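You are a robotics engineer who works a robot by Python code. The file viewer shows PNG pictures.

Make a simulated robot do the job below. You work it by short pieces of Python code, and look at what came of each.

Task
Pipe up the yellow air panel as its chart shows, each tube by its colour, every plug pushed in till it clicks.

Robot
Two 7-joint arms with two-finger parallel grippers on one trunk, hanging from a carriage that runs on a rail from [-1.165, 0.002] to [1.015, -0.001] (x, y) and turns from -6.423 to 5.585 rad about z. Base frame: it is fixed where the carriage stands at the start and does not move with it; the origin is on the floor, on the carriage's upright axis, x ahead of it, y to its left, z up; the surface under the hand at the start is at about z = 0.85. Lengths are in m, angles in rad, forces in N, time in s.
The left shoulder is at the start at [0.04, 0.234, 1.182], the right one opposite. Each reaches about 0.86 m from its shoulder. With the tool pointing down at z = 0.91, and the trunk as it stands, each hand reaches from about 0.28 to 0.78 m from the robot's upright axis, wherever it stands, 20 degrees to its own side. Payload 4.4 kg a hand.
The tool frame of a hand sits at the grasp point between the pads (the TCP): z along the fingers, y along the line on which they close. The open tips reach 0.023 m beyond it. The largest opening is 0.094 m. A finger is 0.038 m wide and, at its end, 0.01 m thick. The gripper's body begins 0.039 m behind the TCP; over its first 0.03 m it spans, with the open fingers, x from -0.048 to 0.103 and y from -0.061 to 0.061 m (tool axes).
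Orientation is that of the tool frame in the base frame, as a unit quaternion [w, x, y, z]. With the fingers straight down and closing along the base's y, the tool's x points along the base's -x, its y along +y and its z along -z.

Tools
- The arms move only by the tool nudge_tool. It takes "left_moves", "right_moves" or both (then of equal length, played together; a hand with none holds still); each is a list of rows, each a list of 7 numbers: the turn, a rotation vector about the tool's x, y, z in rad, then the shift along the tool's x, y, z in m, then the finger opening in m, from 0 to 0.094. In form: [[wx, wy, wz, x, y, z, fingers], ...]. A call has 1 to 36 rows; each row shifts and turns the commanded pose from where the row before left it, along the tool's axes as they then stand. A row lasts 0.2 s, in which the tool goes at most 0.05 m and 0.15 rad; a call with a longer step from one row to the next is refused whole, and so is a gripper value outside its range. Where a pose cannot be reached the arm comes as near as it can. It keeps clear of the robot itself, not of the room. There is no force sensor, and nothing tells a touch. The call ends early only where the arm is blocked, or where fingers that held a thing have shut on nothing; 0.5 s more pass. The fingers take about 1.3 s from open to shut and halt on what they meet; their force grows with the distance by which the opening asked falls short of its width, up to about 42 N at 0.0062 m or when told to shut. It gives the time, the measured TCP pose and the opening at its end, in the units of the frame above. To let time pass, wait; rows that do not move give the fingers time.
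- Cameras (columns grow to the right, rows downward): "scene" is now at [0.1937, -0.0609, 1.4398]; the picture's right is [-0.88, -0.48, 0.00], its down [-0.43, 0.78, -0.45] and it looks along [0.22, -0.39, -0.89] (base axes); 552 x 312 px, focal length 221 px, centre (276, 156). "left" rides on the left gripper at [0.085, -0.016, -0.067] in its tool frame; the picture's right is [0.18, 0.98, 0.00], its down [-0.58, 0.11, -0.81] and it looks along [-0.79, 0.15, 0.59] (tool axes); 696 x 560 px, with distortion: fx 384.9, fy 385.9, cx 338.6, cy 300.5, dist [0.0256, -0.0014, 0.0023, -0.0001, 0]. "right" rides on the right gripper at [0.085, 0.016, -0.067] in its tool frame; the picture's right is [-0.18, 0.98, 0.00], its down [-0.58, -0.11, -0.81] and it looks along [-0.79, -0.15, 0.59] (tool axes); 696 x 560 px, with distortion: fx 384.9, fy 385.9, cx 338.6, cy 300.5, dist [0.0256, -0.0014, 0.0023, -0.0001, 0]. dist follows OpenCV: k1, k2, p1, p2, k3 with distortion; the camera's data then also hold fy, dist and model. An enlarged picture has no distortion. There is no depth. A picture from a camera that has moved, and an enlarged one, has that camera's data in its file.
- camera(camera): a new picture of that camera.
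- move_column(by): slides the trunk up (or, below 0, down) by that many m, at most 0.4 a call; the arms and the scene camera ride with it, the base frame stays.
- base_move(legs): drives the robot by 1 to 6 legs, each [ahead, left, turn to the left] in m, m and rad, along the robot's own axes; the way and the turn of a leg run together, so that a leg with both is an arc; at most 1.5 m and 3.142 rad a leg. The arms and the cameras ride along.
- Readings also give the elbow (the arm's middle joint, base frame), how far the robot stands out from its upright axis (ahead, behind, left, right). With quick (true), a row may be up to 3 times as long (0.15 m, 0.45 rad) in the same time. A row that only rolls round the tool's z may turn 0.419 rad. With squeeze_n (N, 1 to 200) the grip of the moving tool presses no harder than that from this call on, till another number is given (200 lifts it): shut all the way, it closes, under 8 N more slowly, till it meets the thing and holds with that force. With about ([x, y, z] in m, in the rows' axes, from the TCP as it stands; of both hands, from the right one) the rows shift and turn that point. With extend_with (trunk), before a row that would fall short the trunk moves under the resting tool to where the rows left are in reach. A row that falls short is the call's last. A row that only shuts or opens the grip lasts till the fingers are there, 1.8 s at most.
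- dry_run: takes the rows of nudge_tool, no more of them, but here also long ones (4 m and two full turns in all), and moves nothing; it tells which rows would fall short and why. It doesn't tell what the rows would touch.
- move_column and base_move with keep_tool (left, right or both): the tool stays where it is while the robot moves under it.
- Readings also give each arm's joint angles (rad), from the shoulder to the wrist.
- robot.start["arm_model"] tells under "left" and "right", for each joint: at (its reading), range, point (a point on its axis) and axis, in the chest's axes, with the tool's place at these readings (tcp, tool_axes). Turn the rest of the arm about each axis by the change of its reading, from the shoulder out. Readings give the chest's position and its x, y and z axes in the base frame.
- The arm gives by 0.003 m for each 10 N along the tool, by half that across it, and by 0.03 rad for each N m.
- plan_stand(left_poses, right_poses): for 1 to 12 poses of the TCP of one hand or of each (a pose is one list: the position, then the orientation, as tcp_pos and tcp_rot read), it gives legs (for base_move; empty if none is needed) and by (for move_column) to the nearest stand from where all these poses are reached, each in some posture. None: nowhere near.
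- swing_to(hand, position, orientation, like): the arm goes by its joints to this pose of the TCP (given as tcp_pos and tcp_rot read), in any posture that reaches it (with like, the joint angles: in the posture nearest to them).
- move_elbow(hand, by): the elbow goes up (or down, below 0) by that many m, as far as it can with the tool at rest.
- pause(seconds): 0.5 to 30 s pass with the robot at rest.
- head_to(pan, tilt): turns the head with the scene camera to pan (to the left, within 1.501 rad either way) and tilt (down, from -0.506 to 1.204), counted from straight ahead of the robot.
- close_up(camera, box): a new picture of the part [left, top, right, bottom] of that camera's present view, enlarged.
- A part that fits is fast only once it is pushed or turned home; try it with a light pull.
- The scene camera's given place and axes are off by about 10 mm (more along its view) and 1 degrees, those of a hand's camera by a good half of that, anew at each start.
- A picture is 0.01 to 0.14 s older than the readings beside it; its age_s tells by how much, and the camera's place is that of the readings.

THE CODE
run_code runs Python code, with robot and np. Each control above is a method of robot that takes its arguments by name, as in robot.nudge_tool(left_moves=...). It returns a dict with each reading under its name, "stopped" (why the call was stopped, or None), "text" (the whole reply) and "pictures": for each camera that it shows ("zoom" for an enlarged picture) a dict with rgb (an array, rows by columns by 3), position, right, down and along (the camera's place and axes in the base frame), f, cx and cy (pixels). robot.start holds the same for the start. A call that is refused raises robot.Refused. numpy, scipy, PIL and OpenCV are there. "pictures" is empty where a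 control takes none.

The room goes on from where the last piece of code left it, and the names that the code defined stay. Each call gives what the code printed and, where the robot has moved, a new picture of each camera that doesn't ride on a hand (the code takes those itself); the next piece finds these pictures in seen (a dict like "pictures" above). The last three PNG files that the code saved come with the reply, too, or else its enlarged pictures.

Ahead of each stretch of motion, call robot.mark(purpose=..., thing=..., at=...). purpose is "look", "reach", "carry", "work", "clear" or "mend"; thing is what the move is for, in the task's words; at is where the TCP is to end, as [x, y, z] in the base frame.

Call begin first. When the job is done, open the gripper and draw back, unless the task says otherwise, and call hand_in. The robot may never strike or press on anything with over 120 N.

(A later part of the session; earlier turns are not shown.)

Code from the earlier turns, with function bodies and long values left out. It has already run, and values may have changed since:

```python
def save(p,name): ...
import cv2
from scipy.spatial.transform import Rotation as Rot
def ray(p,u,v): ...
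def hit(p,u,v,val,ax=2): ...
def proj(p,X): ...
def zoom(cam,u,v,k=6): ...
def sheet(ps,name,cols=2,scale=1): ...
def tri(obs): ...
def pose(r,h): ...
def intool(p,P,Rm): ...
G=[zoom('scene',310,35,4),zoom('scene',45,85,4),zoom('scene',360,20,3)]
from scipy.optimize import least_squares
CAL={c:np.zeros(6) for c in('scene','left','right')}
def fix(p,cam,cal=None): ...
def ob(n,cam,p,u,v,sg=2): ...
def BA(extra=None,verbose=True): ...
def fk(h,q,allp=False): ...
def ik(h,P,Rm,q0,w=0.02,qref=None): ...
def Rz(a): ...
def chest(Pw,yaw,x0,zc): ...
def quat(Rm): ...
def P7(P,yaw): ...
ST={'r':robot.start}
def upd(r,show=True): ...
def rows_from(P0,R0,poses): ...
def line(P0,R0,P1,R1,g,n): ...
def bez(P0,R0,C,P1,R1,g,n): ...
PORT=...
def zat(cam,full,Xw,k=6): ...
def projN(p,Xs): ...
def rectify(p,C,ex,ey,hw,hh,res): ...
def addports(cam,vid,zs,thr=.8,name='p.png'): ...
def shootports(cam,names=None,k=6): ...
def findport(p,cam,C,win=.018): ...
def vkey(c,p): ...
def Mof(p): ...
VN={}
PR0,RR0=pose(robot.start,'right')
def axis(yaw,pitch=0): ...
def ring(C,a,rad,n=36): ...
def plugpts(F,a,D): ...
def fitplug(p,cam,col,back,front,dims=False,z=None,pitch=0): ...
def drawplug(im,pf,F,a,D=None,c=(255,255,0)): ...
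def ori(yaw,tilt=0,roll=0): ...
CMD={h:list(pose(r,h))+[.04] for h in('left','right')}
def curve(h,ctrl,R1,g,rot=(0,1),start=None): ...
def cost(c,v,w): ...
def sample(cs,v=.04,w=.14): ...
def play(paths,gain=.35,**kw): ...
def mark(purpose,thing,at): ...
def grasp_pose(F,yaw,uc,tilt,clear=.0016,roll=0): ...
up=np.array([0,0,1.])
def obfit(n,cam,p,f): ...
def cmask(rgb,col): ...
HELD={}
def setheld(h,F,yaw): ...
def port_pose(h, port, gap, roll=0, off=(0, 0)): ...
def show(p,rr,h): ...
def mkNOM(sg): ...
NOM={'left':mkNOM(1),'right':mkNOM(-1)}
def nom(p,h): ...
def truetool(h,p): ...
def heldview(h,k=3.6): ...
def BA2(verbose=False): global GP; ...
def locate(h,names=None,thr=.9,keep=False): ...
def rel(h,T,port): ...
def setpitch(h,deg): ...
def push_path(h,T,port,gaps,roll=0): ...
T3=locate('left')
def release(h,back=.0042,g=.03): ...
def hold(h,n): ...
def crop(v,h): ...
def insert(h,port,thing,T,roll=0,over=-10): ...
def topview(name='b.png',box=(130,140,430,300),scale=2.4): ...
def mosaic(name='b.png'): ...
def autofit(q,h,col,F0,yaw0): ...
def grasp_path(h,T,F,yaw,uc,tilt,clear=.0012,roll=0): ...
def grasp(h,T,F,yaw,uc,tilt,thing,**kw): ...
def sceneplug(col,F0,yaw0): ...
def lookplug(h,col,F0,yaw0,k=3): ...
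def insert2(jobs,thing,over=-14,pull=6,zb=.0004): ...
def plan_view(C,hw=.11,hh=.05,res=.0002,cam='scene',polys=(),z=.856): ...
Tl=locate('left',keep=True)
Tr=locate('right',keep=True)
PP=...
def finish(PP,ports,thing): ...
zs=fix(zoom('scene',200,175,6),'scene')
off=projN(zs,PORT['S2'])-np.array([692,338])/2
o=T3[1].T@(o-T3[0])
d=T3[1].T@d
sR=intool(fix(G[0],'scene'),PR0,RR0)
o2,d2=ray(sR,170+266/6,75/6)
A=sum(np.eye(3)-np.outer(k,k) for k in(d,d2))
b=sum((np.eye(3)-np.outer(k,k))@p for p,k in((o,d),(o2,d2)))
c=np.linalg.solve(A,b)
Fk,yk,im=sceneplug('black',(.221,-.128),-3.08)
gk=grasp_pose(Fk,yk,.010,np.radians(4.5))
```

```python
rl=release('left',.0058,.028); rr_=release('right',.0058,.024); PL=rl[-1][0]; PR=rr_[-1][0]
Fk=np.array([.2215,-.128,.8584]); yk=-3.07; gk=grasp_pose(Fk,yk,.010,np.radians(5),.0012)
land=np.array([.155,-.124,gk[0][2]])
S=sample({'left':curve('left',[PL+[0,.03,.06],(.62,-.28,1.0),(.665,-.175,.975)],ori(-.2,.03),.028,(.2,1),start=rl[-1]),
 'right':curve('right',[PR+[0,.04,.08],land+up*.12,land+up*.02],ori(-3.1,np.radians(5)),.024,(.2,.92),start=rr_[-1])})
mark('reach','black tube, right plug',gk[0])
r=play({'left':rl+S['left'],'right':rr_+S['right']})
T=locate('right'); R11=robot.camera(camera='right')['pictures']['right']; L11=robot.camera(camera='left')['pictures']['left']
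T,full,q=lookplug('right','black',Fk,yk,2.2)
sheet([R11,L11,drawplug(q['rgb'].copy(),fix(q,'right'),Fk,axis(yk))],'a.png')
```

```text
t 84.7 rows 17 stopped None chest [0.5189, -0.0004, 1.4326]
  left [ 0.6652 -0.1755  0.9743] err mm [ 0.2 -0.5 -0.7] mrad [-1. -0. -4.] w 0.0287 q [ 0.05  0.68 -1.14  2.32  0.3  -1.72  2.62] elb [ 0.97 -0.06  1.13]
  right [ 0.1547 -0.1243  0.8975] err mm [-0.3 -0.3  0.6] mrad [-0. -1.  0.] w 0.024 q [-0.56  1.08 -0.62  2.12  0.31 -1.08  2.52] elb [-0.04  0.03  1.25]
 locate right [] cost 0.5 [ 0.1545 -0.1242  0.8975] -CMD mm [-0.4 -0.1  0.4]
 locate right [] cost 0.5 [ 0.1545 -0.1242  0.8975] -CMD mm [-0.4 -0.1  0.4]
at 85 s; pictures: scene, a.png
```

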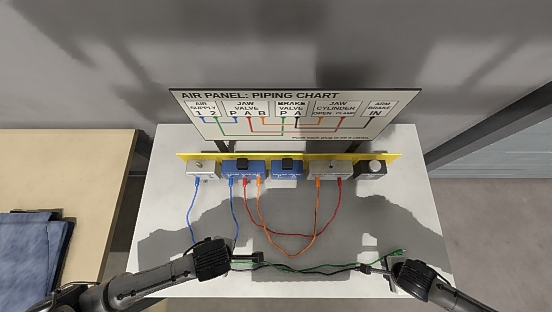

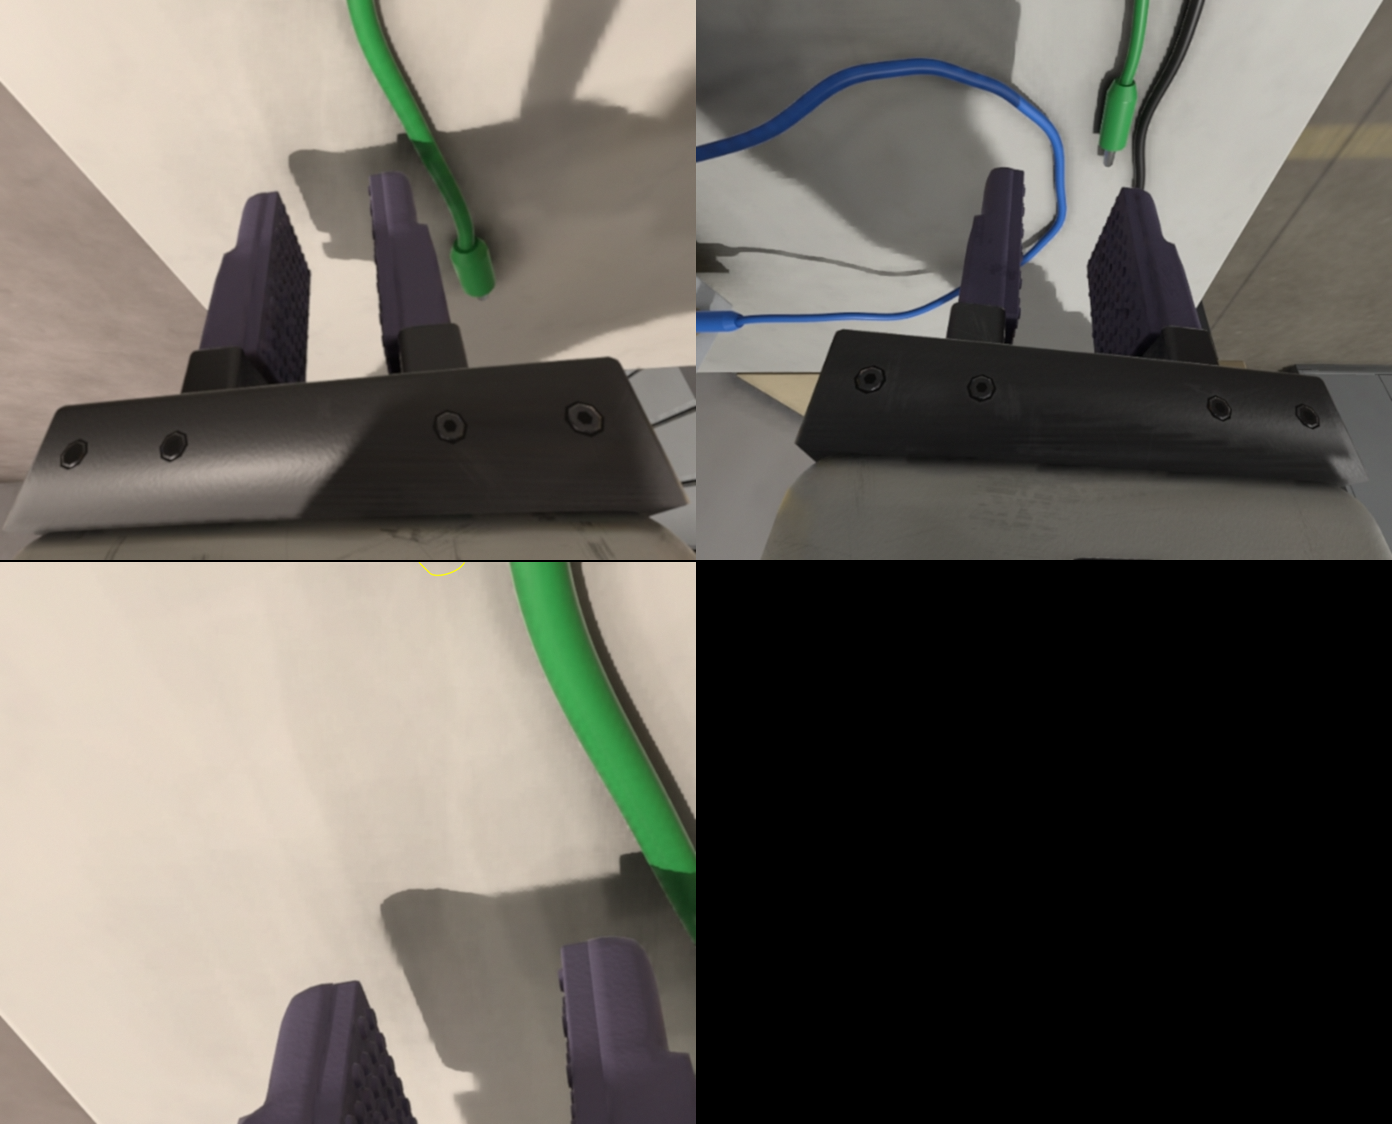

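```python
qf=dict(full); qf.update({k:q[k] for k in('position','right','down','along')}); pf=fix(qf,'right')
gs=[hit(pf,*uv,z) for uv,z in[((360,2),.854),((385,65),.854),((425,150),.856)]]; print(gs)
assert abs(gs[0][1]+.139)<.003
dP=CMD['right'][0]-T[0]; zl=gk[0][2]; t5=np.radians(5)
way=[((.155,-.124,zl+.008),-3.1),((.155,-.124,zl+.001),-3.1),((.159,-.125,zl),-3.1),((.174,-.129,zl),-3.09),((.194,-.1295,zl),-3.07),((.216,-.1285,zl),-3.07),((.236,-.127,zl),-3.07),(gk[0]-[.004,0,0],-3.07),(gk[0]+[.001,0,0],-3.07)]
mark('reach','black tube, right plug',gk[0])
r=play({'right':[(np.array(P)+dP,ori(y,t5),.024) for P,y in way]},gain=.2)
T,full,q=lookplug('right','black',Fk,yk,3)
def bright(im,g=.55): return (255*(im/255.)**g).astype(np.uint8)
sheet([full,drawplug(bright(q['rgb']),fix(q,'right'),Fk,axis(yk))],'a.png')
```

```text
[array([ 0.2041, -0.138 ,  0.854 ]), array([ 0.1897, -0.1429,  0.854 ]), array([ 0.1639, -0.1539,  0.856 ])]
t 87.0 rows 9 stopped None chest [0.5183, -0.0008, 1.4315]
  right [ 0.2527 -0.1254  0.8756] err mm [-0.9  0.3 -1.1] mrad [-1.  1.  3.] w 0.024 q [-0.44  0.81 -0.74  2.1   0.15 -1.3   2.48] elb [0.03 0.05 1.17]
 locate right [] cost 1.3 [ 0.2527 -0.1253  0.8761] -CMD mm [-0.7  0.3 -0.3]
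at 87 s; pictures: scene, a.png
```

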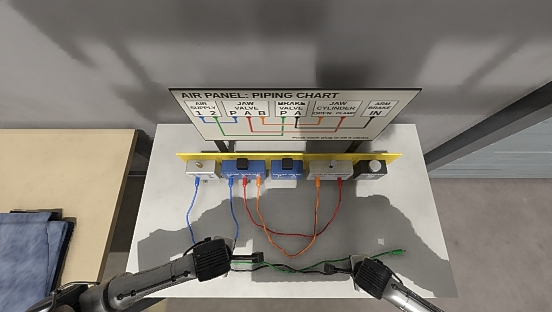

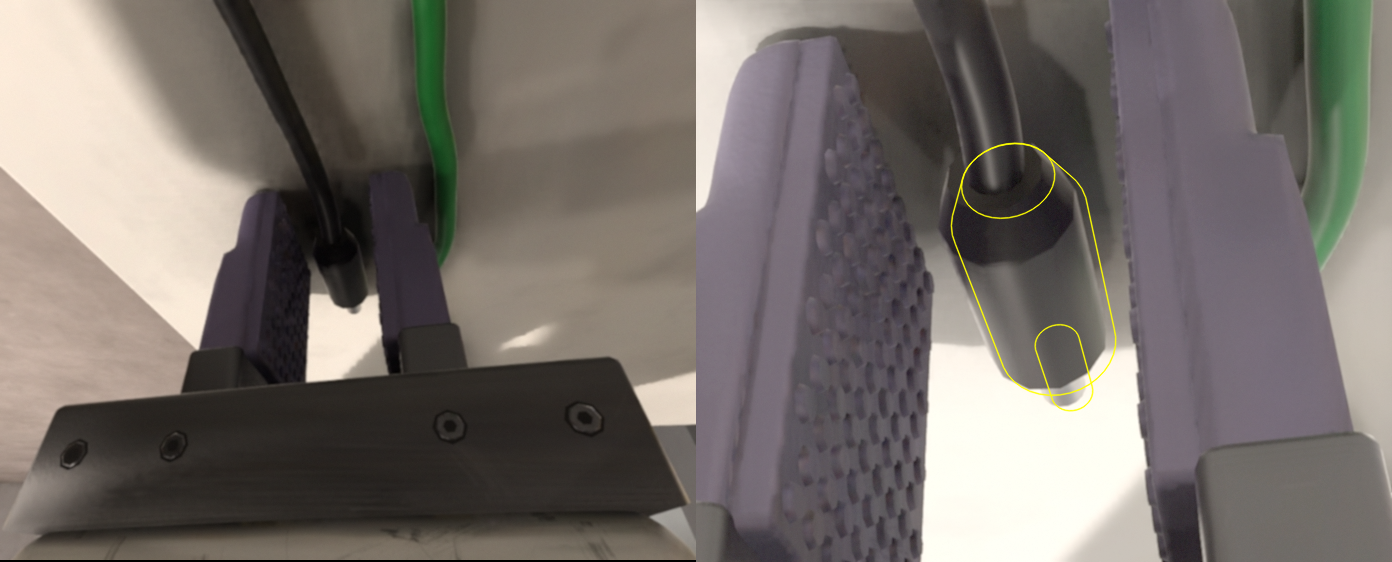

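```python
P0,R0,_=CMD['right']
r=play({'right':[(P0,R0,0.)]},gain=.2)
setheld('right',np.array([.2227,-.127,.8584]),yk); v=heldview('right')
assert .012<r['right_grip_width']<.016
pr=port_pose('right','IN',.024); mark('carry','black tube to arm brake IN',pr[0])
r=play(sample({'right':curve('right',[(.25,-.13,1.02),(.14,-.24,1.02),(.1847,-.31,.935),pr[0]],pr[1],0.,(.15,.9))}),gain=.2)
vr=heldview('right'); L12=robot.camera(camera='left')['pictures']['left']; sheet([vr[0],L12,bright(v[2]),bright(vr[2])],'a.png'); mosaic()
Tr=locate('right'); rel('right',Tr,'IN');
```

```text
t 87.7 rows 1 stopped None chest [0.5182, -0.0008, 1.4314]
  right [ 0.2523 -0.1264  0.875 ] err mm [-1.1 -0.7 -1.5] mrad [-1.  1.  2.] w 0.0134 q [-0.44  0.81 -0.74  2.1   0.15 -1.3   2.48] elb [0.03 0.05 1.17]
right held (array([-0.0288,  0.    ,  0.0204]), array([-0.9962,  0.    ,  0.0875]))
t 91.2 rows 15 stopped None chest [0.5182, -0.0008, 1.4317]
  right [ 0.1855 -0.3718  0.9271] err mm [ 0.8 -1.  -1.5] mrad [-0.  0.  3.] w 0.0134 q [ 0.23  0.95 -0.87  1.84  0.73 -1.21  0.77] elb [-0.01 -0.12  1.21]
 locate right [] cost 0.3 [ 0.1855 -0.3717  0.9273] -CMD mm [ 0.6 -0.7 -1. ]
  right IN tip-port mm [ 0.8  9.1 -1.2] gap 23.1 axis [ 0.003 -1.     0.   ]
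at 91 s; pictures: scene, a.png, b.png
```

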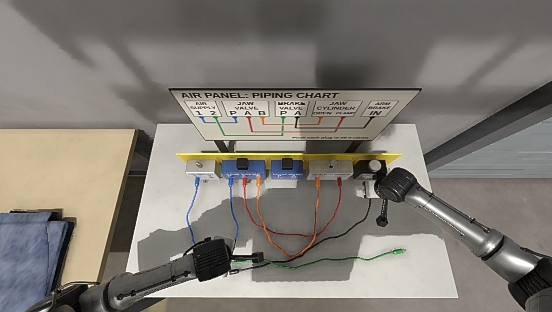

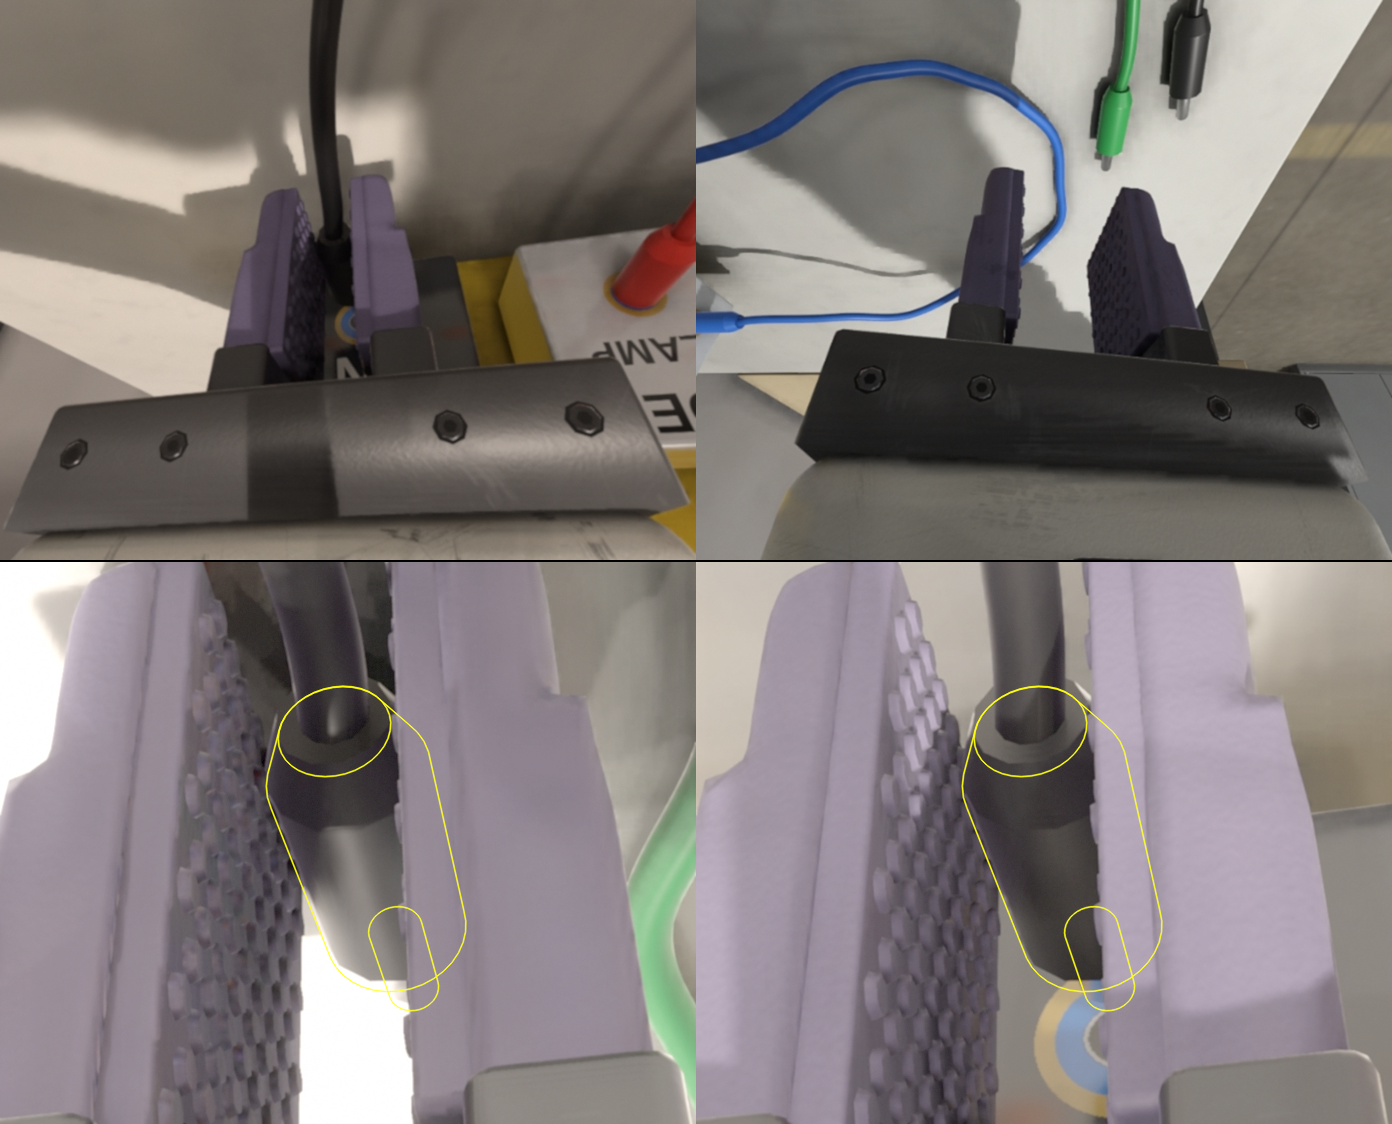

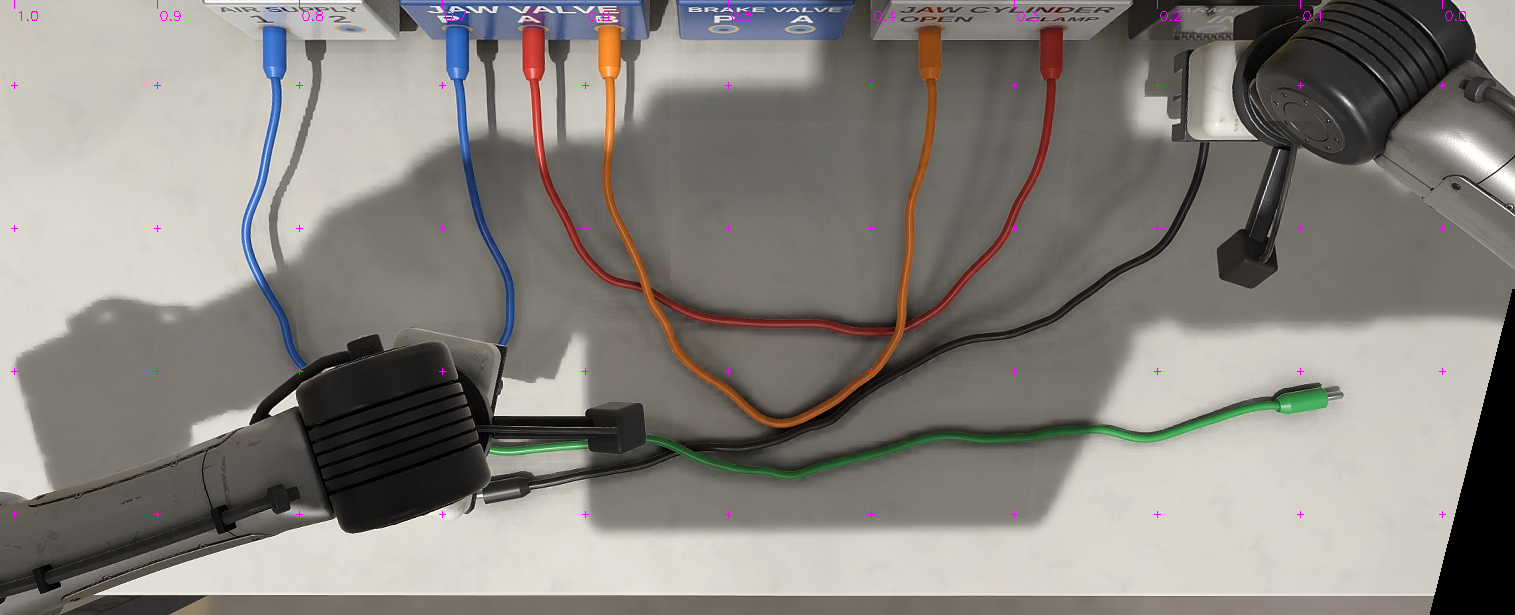

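```python
from scipy.ndimage import map_coordinates, gaussian_filter1d
def arcport(p,cam,C,T=None):
    q=dict(p)
    if T is not None: q['position']=T[0]+T[1]@NOM[cam][0]; q['right'],q['down'],q['along']=(T[1]@NOM[cam][1]).T
    pf=fix(q,cam); im=rectify(pf,C,(-1,0,0),(0,0,-1),.017,.017,.0001); f=im.astype(np.float32)
    gd=(np.minimum(f[...,0],f[...,1]*1.15)-f[...,2])/(f.sum(2)+20); H=cv2.cvtColor(im,cv2.COLOR_RGB2HSV)[...,0]
    pts=[]; rs=np.arange(60,150,.5)
    for t in np.linspace(0,2*np.pi,180,endpoint=False):
        xs=170+rs*np.cos(t); ys=170+rs*np.sin(t); pr=gaussian_filter1d(map_coordinates(gd,[ys,xs],order=1),3); g=np.gradient(pr); i=g[24:-24].argmin()+24
        if pr[i-16]>.13 and pr[i-16]-pr[i+16]>.08 and 13<H[int(ys[i-18]),int(xs[i-18])]<30: pts.append((xs[i],ys[i]))
    if len(pts)<20: return None,im
    pts=np.array(pts); gx,gy=np.meshgrid(np.arange(135,206),np.arange(135,206))
    sc=np.exp(-(np.hypot(pts[:,0]-gx[...,None],pts[:,1]-gy[...,None])-100)**2/4).sum(2); k=np.unravel_index(sc.argmax(),sc.shape); c=np.array([gx[k],gy[k]],float)
    inl=pts[np.abs(np.hypot(*(pts-c).T)-100)<3]; c=least_squares(lambda c:np.hypot(*(inl-c).T)-100,c).x
    im=im.copy(); cv2.circle(im,tuple(int(round(a)) for a in c),100,(255,0,0),1); cv2.circle(im,tuple(int(round(a)) for a in c),75,(255,0,0),1)
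    if len(inl)<35: return None,im
    return projN(pf,C+np.array([-(c[0]-170),0,-(c[1]-170)])*.0001+[0,.00015,0]),im
def locate2(h,names,show=None):
    T=locate(h); zs=shootports(h,names); obs=[]; ims=[]
    for n,p in zs.items():
        Xp,uv,sc,im=findport(p,h,PORT[n],win=.006)
        if sc<.9: uv,im=arcport(p,h,PORT[n],T)
        ims.append(im)
        if uv is not None: obs.append((n,p,uv))
    p0=robot.camera(camera=h)['pictures'][h]; k=vkey(h,p0); M=Mof(p0); c=CAL[h]; Pr,Rr=pose(ST['r'],h)
    def res(v):
        e=[]
        for n,p,uv in obs:
            d=M.T@(PORT[n]-p['position']); d=Rot.from_rotvec(-v[3:]).apply(d-v[:3]); d=Rot.from_rotvec(-c[3:]).apply(d-c[:3])
            e+=list((d[:2]-(uv-[p['cx'],p['cy']])/p['f']*d[2])/.00018)
        VN[k]=v; P,Rm=truetool(h,p0)
        return np.array(e+list(v/np.array([.0009]*3+[.0018]*3))+list((P-Pr)/.0008)+list(Rot.from_matrix(Rm@Rr.T).as_rotvec()/.002))
    o=least_squares(res,np.zeros(6),x_scale=.001); VN[k]=o.x; P,Rm=truetool(h,p0)
    print(' locate2',h,[o_[0] for o_ in obs],'cost',round(o.cost,1),P,'-CMD mm',((P-CMD[h][0])*1000).round(1))
    if show: sheet(ims,show,4)
    return P,Rm
HELD['right'][0][:]+=[.0013,0,.0004]
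Tr=locate2('right',['IN','CL'],'c.png'); rel('right',Tr,'IN')
sheet([bright(heldview('right')[2]),zoom('right',645,275,5)],'a.png')
def plugrow(name='b.png'):
    full=robot.camera(camera='scene')['pictures']['scene']; ims=[]
    for n in PORT:
        C=PORT[n]+[0,.018,0]; im=bright(rectify(fix(zat('scene',full,C,12),'scene'),C,(-1,0,0),(0,1,0),.014,.028,.0001),.7).copy()
        for y in(100,420): cv2.line(im,(0,y),(50,y),(255,0,255),1); cv2.line(im,(230,y),(281,y),(255,0,255),1)
        ims.append(im)
    sheet(ims,name,5)
plugrow()
```

```text
locate right [] cost 0.3 [ 0.1855 -0.3717  0.9273] -CMD mm [ 0.6 -0.7 -1. ]
 locate2 right ['IN', 'CL'] cost 0.7 [ 0.1854 -0.372   0.9278] -CMD mm [ 0.5 -1.  -0.5]
  right IN tip-port mm [ 0.7 10.1 -1.3] gap 24.1 axis [ 0.002 -1.     0.001]
at 91 s; pictures: c.png, a.png, b.png
```

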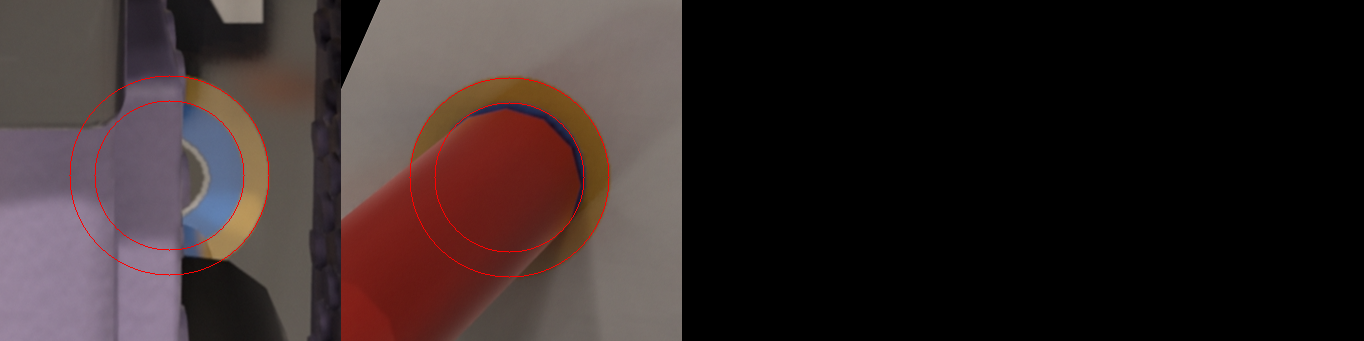

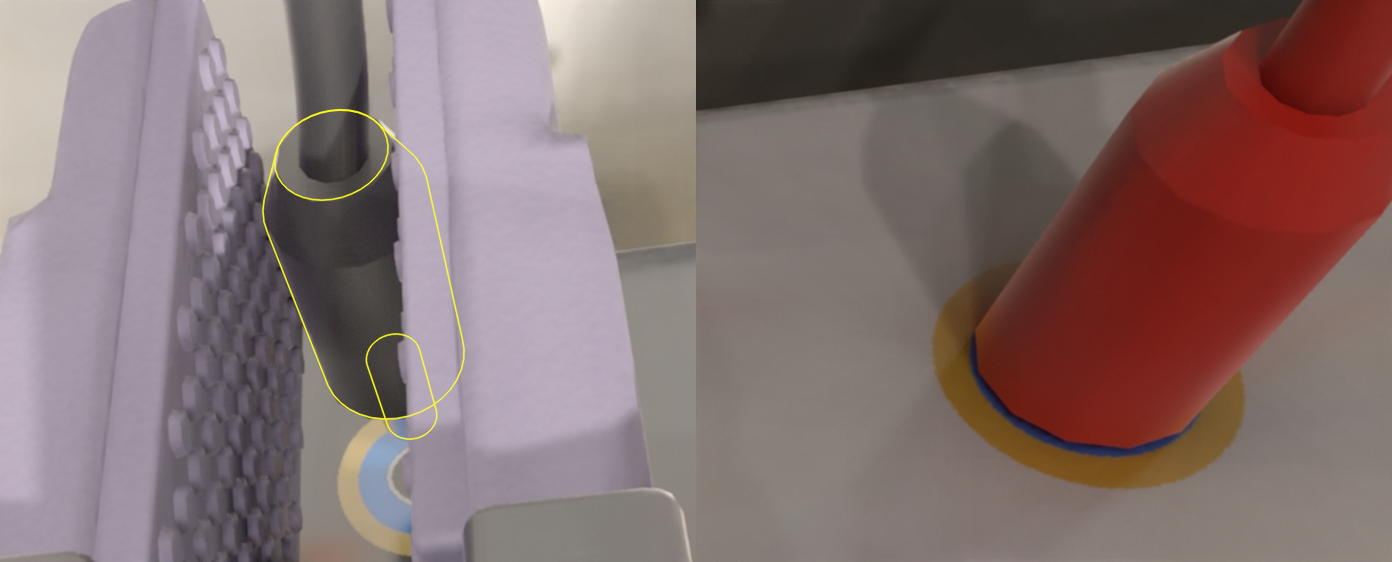

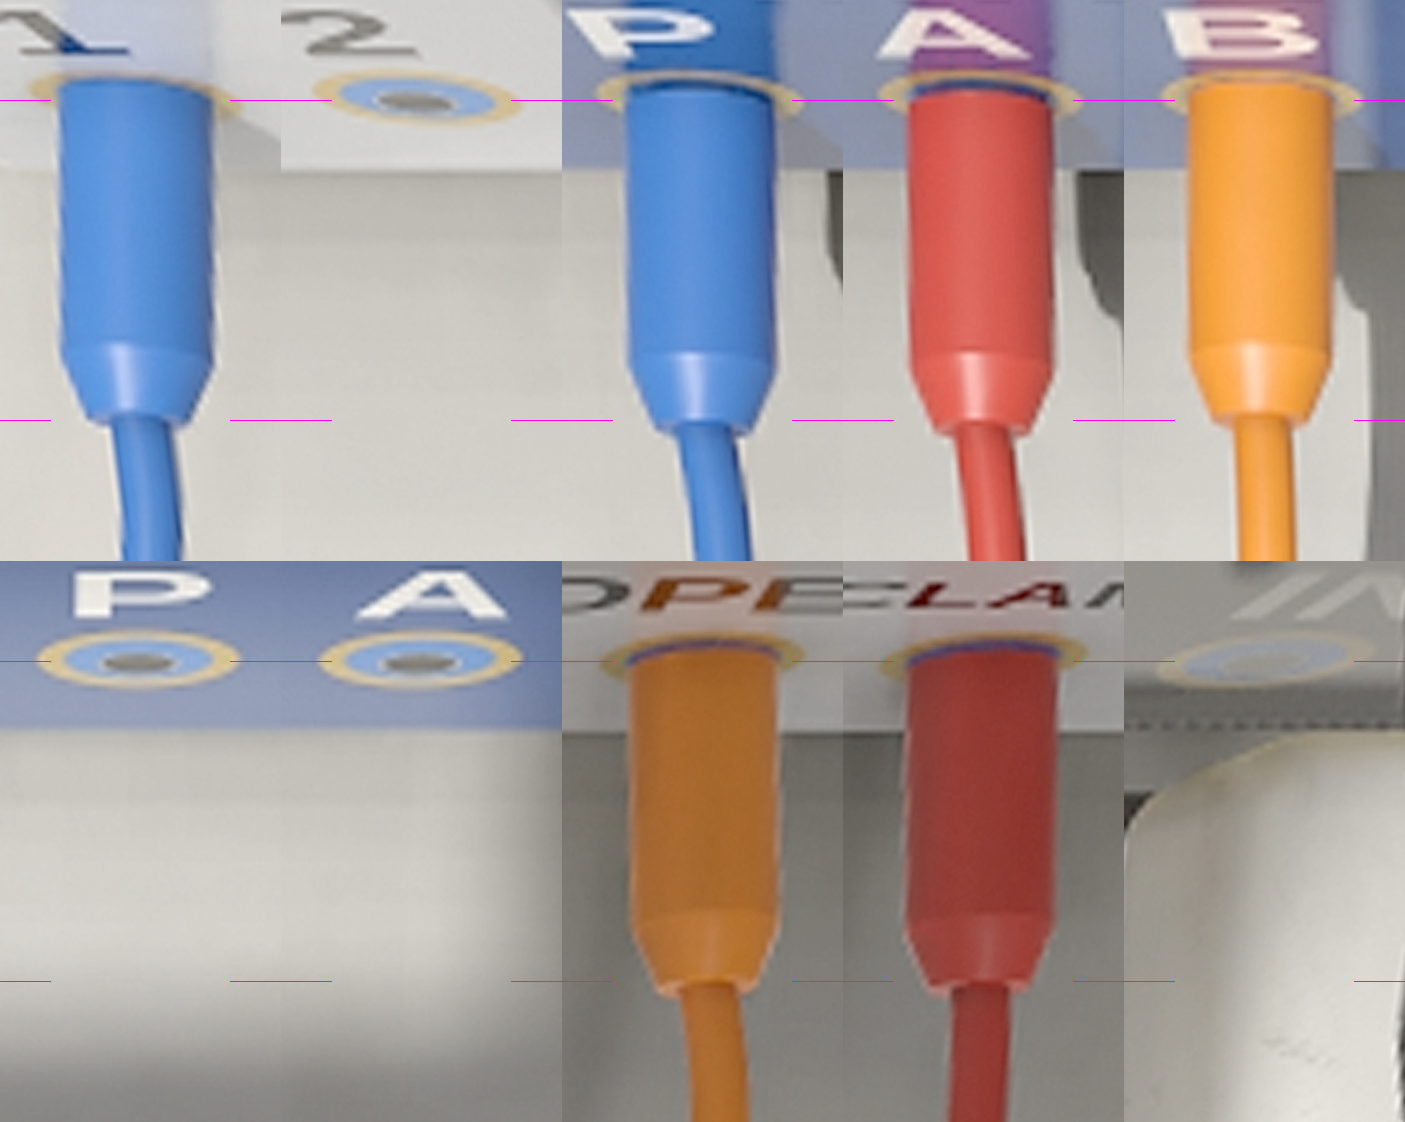

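```python
gaps=[20,16,12,8,4,0,-3,-6,-9.5]
PP=[(P+up*.0001,Rm,g) for P,Rm,g in push_path('right',Tr,'IN',gaps)]
mark('work','black plug into arm brake IN',PP[5][0])
ims=[]
def meas(lbl):
    t=rel('right',locate2('right',['IN','CL']),'IN'); im=bright(zoom('right',343,300,12)['rgb'][60:460,200:500]).copy(); cv2.putText(im,str(lbl),(5,25),0,.8,(0,255,0),2); ims.append(im); return t
play({'right':PP[:4]},gain=0); t=meas(8)
if t[1]<-.0023:
    for k in range(4,9): play({'right':[PP[k]]},gain=0); meas(gaps[k])
sheet(ims,'a.png',3); sheet([zoom('scene',375,172,8)],'b.png',1,2)
```

```text
t 92.8 rows 4 stopped None chest [0.5181, -0.0003, 1.4317]
  right [ 0.1859 -0.3859  0.9288] err mm [ 1.6  1.2 -0.9] mrad [8. 5. 0.] w 0.0134 q [ 0.26  0.93 -0.87  1.8   0.75 -1.23  0.74] elb [ 0.   -0.13  1.2 ]
 locate right [] cost 0.6 [ 0.1857 -0.3859  0.9291] -CMD mm [ 1.5  1.2 -0.6]
 locate2 right ['IN', 'CL'] cost 1.5 [ 0.1854 -0.386   0.9295] -CMD mm [ 1.1  1.1 -0.2]
  right IN tip-port mm [ 0.4 -3.7  0.1] gap 10.3 axis [-0.002 -1.    -0.009]
t 93.5 rows 1 stopped None chest [0.5181, 0.001, 1.4332]
  right [ 0.1867 -0.3876  0.9283] err mm [ 2.4  3.5 -1.4] mrad [-1.  3.  2.] w 0.0134 q [ 0.27  0.93 -0.88  1.8   0.75 -1.22  0.75] elb [-0.   -0.13  1.2 ]
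 locate right [] cost 1.3 [ 0.1864 -0.3876  0.9286] -CMD mm [ 2.1  3.5 -1.1]
 locate2 right ['IN', 'CL'] cost 2.9 [ 0.1853 -0.3875  0.9291] -CMD mm [ 1.1  3.6 -0.6]
  right IN tip-port mm [ 0.5 -5.5  0. ] gap 8.5 axis [-0.002 -1.    -0.   ]
t 94.2 rows 1 stopped None chest [0.5191, 0.001, 1.4327]
  right [ 0.1857 -0.3872  0.9281] err mm [ 1.4  7.9 -1.6] mrad [-8.  4.  0.] w 0.0134 q [ 0.27  0.93 -0.88  1.79  0.74 -1.21  0.75] elb [-0.   -0.13  1.21]
 locate right [] cost 0.7 [ 0.1857 -0.3876  0.9282] -CMD mm [ 1.4  7.5 -1.5]
 locate2 right ['IN', 'CL'] cost 1.6 [ 0.1853 -0.388   0.9288] -CMD mm [ 1.1  7.1 -0.9]
  right IN tip-port mm [ 0.4 -6.   0. ] gap 8.0 axis [-0.002 -1.     0.007]
t 94.8 rows 1 stopped None chest [0.5173, 0.0003, 1.4324]
  right [ 0.1857 -0.3875  0.9278] err mm [ 1.4 10.6 -1.9] mrad [-16.   4.   2.] w 0.0134 q [ 0.27  0.93 -0.88  1.79  0.74 -1.2   0.75] elb [ 0.   -0.13  1.2 ]
 locate right [] cost 1.2 [ 0.1854 -0.3878  0.9278] -CMD mm [ 1.1 10.3 -1.9]
 locate2 right ['IN', 'CL'] cost 2.4 [ 0.1853 -0.3884  0.9284] -CMD mm [ 1.   9.7 -1.2]
  right IN tip-port mm [ 0.4 -6.6  0. ] gap 7.4 axis [-0.001 -1.     0.016]
t 95.4 rows 1 stopped None chest [0.5182, 0.0027, 1.433]
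  right [ 0.1842 -0.3881  0.9272] err mm [-0.1 13.  -2.5] mrad [-18.   3.   2.] w 0.0134 q [ 0.27  0.93 -0.88  1.79  0.74 -1.2   0.75] elb [ 0.   -0.13  1.2 ]
 locate right [] cost 1.3 [ 0.1844 -0.3885  0.9273] -CMD mm [ 0.2 12.6 -2.4]
 locate2 right ['IN', 'CL'] cost 3.6 [ 0.1851 -0.3887  0.9283] -CMD mm [ 0.9 12.4 -1.4]
  right IN tip-port mm [ 0.3 -7.  -0. ] gap 7.0 axis [ 0.    -1.     0.019]
t 95.8 rows 1 stopped None chest [0.5187, 0.0031, 1.4325]
  right [ 0.1842 -0.3884  0.927 ] err mm [-0.1 16.2 -2.7] mrad [-23.   5.   2.] w 0.0134 q [ 0.28  0.92 -0.88  1.79  0.73 -1.2   0.75] elb [ 0.   -0.13  1.2 ]
 locate right [] cost 4.7 [ 0.1844 -0.3885  0.9278] -CMD mm [ 0.1 16.1 -1.9]
 locate2 right ['IN', 'CL'] cost 5.2 [ 0.1852 -0.3887  0.9282] -CMD mm [ 0.9 15.9 -1.5]
  right IN tip-port mm [ 0.3 -7.1  0.1] gap 6.9 axis [-0.001 -1.     0.024]
at 96 s; pictures: scene, a.png, b.png
```

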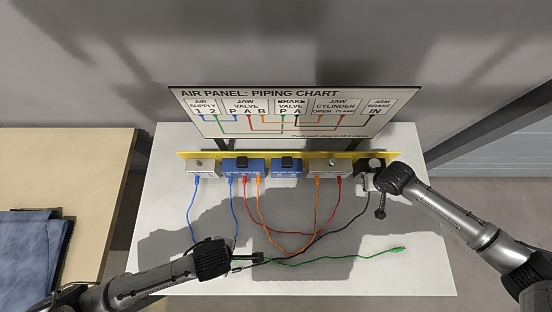

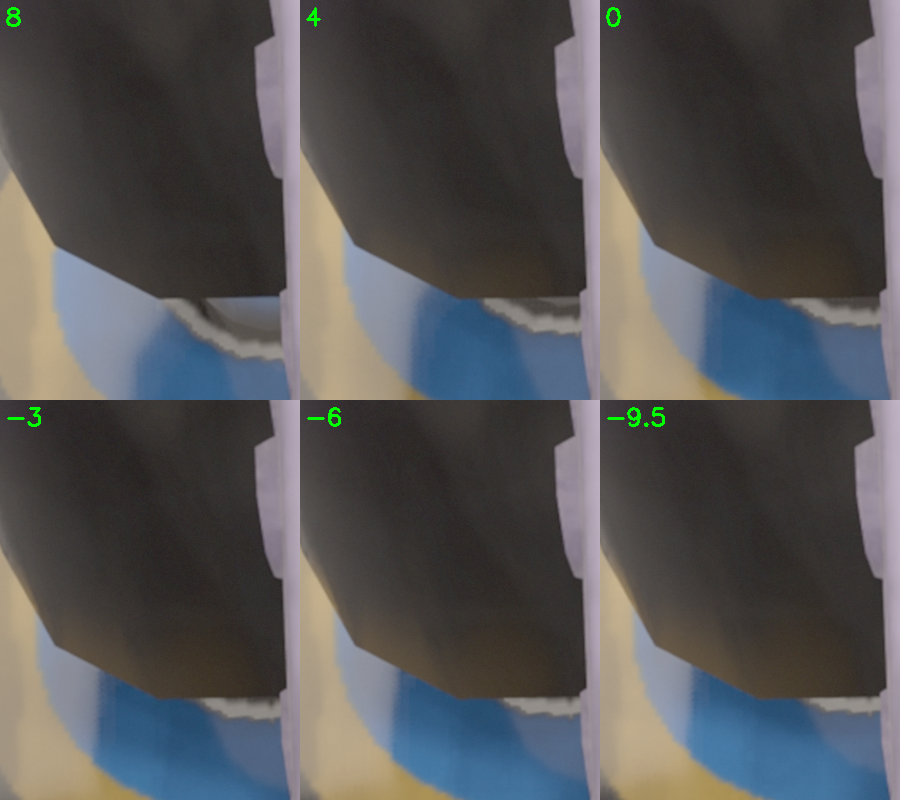

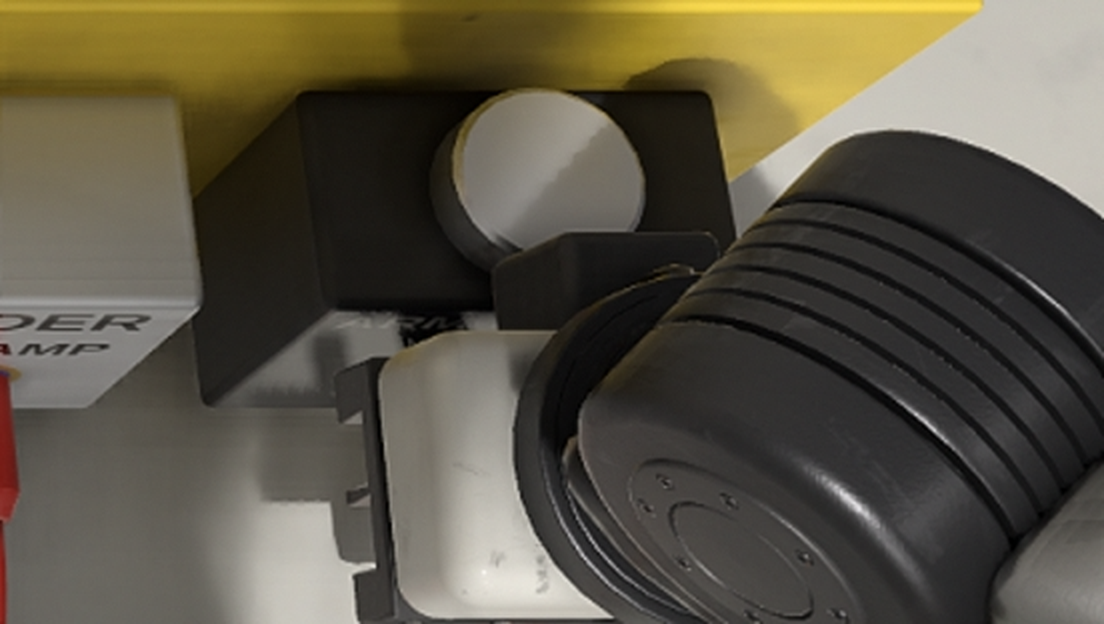

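```python
P,Rm,_=CMD['right']; P1=P+[0,.0158,0]
mark('mend','black plug into arm brake IN',P1)
play({'right':[(P+[0,.010,0],Rm,0.),(P1,Rm,0.)]},gain=0); ims=[]; meas('ease')
Ft,a=HELD['right']; piv=Ft-a*.0135; Cw=P1+Rm@piv; path=[]
for k,dg in enumerate((2,5,8,10,11.5)):
    Rn=Rot.from_rotvec([-np.radians(dg),0,0]).as_matrix()@Rm; path.append((Cw+[0,-.0002*k,0]-Rn@piv,Rn,0.))
print('up axis',Rm@[0,0,-1],path[-1][1]@[0,0,-1]); assert (path[-1][1]@[0,0,-1])[1]>.2
play({'right':path},gain=0,squeeze_n=6)
H0=(Ft.copy(),a.copy())
def pivot(h,deg,piv=piv,d=.0135):
    an=np.array([-np.cos(np.radians(deg)),0,np.sin(np.radians(deg))]); HELD[h]=(piv+an*d,an)
pivot('right',14)
vr=heldview('right'); Tr=locate2('right',['IN','CL']); rel('right',Tr,'IN')
sheet([vr[0],bright(vr[2])],'a.png'); sheet([zoom('scene',375,176,8)],'b.png',1,2)
```

```text
t 96.5 rows 2 stopped None chest [0.5191, -0.0003, 1.432]
  right [ 0.1838 -0.3875  0.9285] err mm [-0.5  1.3 -1.2] mrad [-6.  3.  2.] w 0.0134 q [ 0.27  0.93 -0.88  1.8   0.74 -1.21  0.75] elb [-0.   -0.13  1.2 ]
 locate right [] cost 3.6 [ 0.1843 -0.3877  0.9291] -CMD mm [ 0.   1.1 -0.6]
 locate2 right ['IN', 'CL'] cost 4.2 [ 0.1852 -0.3882  0.929 ] -CMD mm [ 0.9  0.6 -0.7]
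  right IN tip-port mm [ 0.3 -6.3  0.2] gap 7.7 axis [-0.002 -1.     0.006]
up axis [0.0005 0.0868 0.9962] [0.0005 0.2837 0.9589]
t 97.8 rows 5 stopped None chest [0.5191, -0.0003, 1.4321]
  right [ 0.1856 -0.386   0.9251] err mm [ 1.3  0.3 -1.1] mrad [7. 3. 1.] w 0.0145 q [ 0.18  0.96 -0.86  1.86  0.54 -1.06  0.85] elb [-0.   -0.11  1.2 ]
 locate right [] cost 1.0 [ 0.1855 -0.3861  0.9253] -CMD mm [ 1.2  0.2 -0.9]
 locate2 right ['IN', 'CL'] cost 1.7 [ 0.1853 -0.3861  0.9256] -CMD mm [ 1.1  0.1 -0.5]
  right IN tip-port mm [ 0.5 -7.3  1. ] gap 6.7 axis [-0.001 -0.999  0.038]
at 98 s; pictures: scene, a.png, b.png
```

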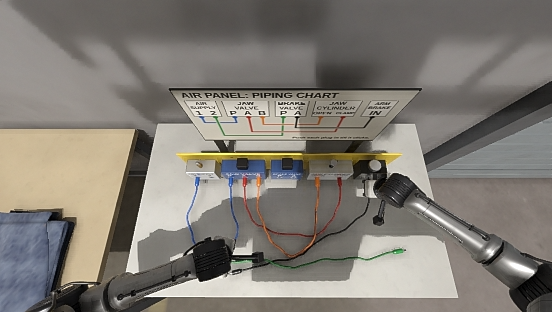

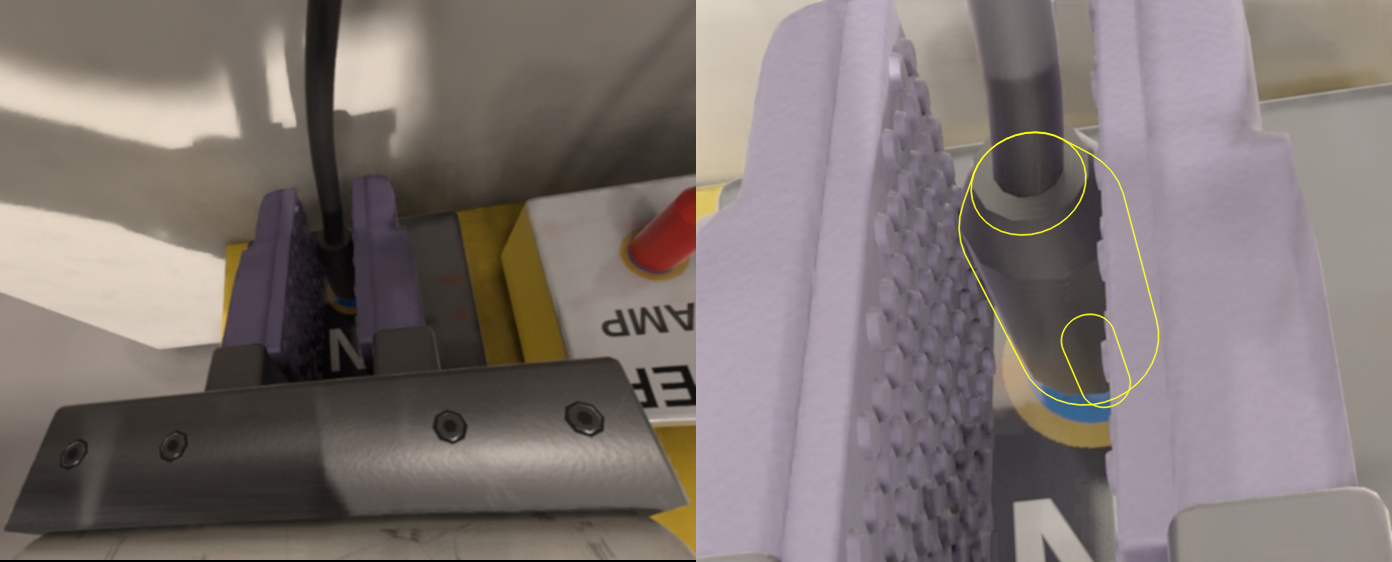

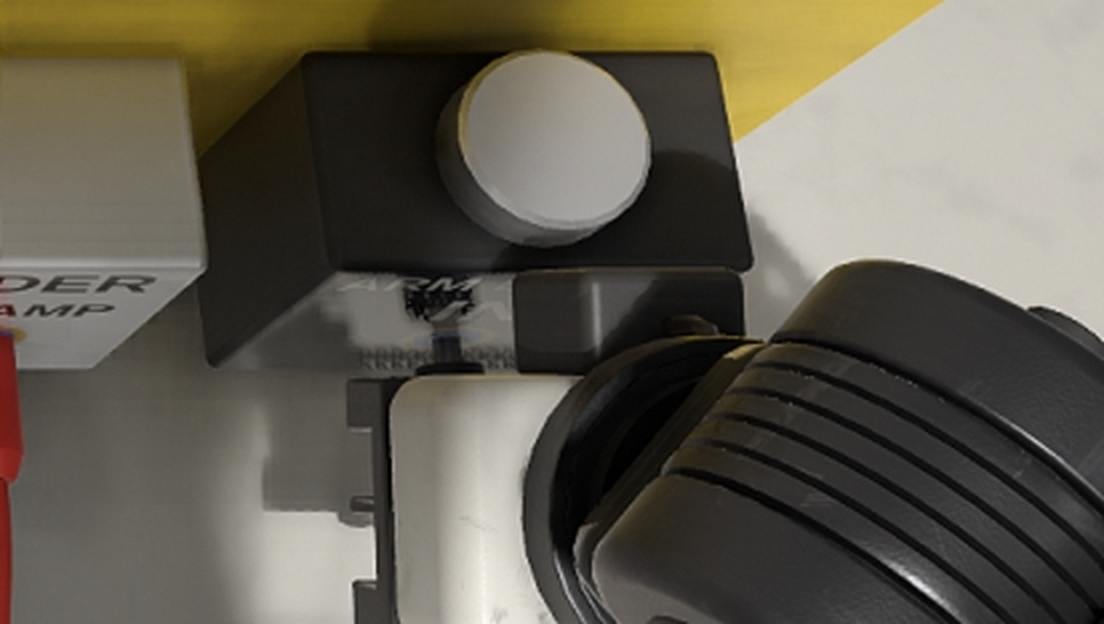

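```python
HELD['right'][0][:]+=[.001,0,.0008]; setpitch('right',14.5)
gaps=[6.5,3,-1,-4,-7,-9.5]; PP=push_path('right',Tr,'IN',gaps)
mark('work','black plug into arm brake IN',PP[2][0])
ims=[]
play({'right':hold('right',2)+PP[:2]},gain=0,squeeze_n=200); t=meas(3)
for k in range(2,6):
    gap=t[1]*1000+14
    if gap>3.5 and gap-gaps[k-1]>7: print('sticks'); break
    play({'right':[PP[k]]},gain=0); t=meas(gaps[k])
sheet(ims,'a.png',3); sheet([bright(heldview('right')[2]),bright(zoom('scene',372,179,12)['rgb'])],'b.png',2)
```

```text
t 98.8 rows 4 stopped None chest [0.519, 0.0002, 1.4321]
  right [ 0.1853 -0.3874  0.9271] err mm [ 1.6  3.8 -0.6] mrad [10.  4. -1.] w 0.0136 q [ 0.2   0.95 -0.86  1.84  0.59 -1.09  0.83] elb [-0.01 -0.11  1.2 ]
 locate right [] cost 1.0 [ 0.1853 -0.3877  0.9269] -CMD mm [ 1.6  3.5 -0.8]
 locate2 right ['IN', 'CL'] cost 2.2 [ 0.1853 -0.3876  0.9277] -CMD mm [ 1.6  3.6 -0.1]
  right IN tip-port mm [ 0.5 -7.4  0.2] gap 6.6 axis [-0.002 -1.    -0.006]
t 99.2 rows 1 stopped None chest [0.5178, 0.0004, 1.4328]
  right [ 0.1843 -0.3886  0.9263] err mm [ 0.6  6.6 -1.4] mrad [10.  7. -2.] w 0.0136 q [ 0.2   0.95 -0.86  1.84  0.59 -1.09  0.83] elb [-0.   -0.11  1.2 ]
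 locate right [] cost 4.4 [ 0.1848 -0.389   0.9269] -CMD mm [ 1.1  6.1 -0.8]
 locate2 right ['IN', 'CL'] cost 4.8 [ 0.1853 -0.389   0.9277] -CMD mm [1.6 6.1 0. ]
  right IN tip-port mm [ 0.4 -8.9  0.3] gap 5.1 axis [-0.003 -1.    -0.006]
t 99.7 rows 1 stopped None chest [0.5181, -0.0, 1.4326]
  right [ 0.1849 -0.3922  0.9284] err mm [1.2 6.  0.7] mrad [13.  4.  0.] w 0.0136 q [ 0.21  0.94 -0.86  1.83  0.6  -1.09  0.82] elb [-0.   -0.11  1.2 ]
 locate right [] cost 0.8 [ 0.185  -0.3923  0.9281] -CMD mm [1.3 5.8 0.3]
 locate2 right ['CL'] cost 0.7 [ 0.185  -0.3924  0.928 ] -CMD mm [1.3 5.8 0.3]
  right IN tip-port mm [  0.2 -12.2   0.5] gap 1.8 axis [-0.001 -1.    -0.008]
t 100.1 rows 1 stopped None chest [0.5178, 0.0007, 1.4328]
  right [ 0.1849 -0.3927  0.9284] err mm [1.2 8.5 0.7] mrad [13.  7. -0.] w 0.0136 q [ 0.22  0.94 -0.86  1.83  0.6  -1.09  0.82] elb [-0.   -0.12  1.2 ]
 locate right [] cost 1.0 [ 0.185  -0.3928  0.9281] -CMD mm [1.3 8.4 0.4]
 locate2 right ['CL'] cost 1.1 [ 0.1849 -0.393   0.9282] -CMD mm [1.2 8.1 0.5]
  right IN tip-port mm [ -0.  -12.9   0.7] gap 1.1 axis [-0.002 -1.    -0.008]
t 100.6 rows 1 stopped None chest [0.5171, 0.0019, 1.433]
  right [ 0.1849 -0.3927  0.9285] err mm [ 1.2 11.   0.8] mrad [16.  7. -0.] w 0.0136 q [ 0.22  0.94 -0.86  1.83  0.6  -1.1   0.81] elb [-0.   -0.12  1.2 ]
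 locate right [] cost 0.5 [ 0.1848 -0.3927  0.9282] -CMD mm [ 1.1 10.9  0.5]
 locate2 right ['CL'] cost 0.7 [ 0.1847 -0.3929  0.9284] -CMD mm [ 1.  10.7  0.6]
  right IN tip-port mm [ -0.2 -12.7   0.7] gap 1.3 axis [-0.001 -1.    -0.011]
at 101 s; pictures: scene, a.png, b.png
```

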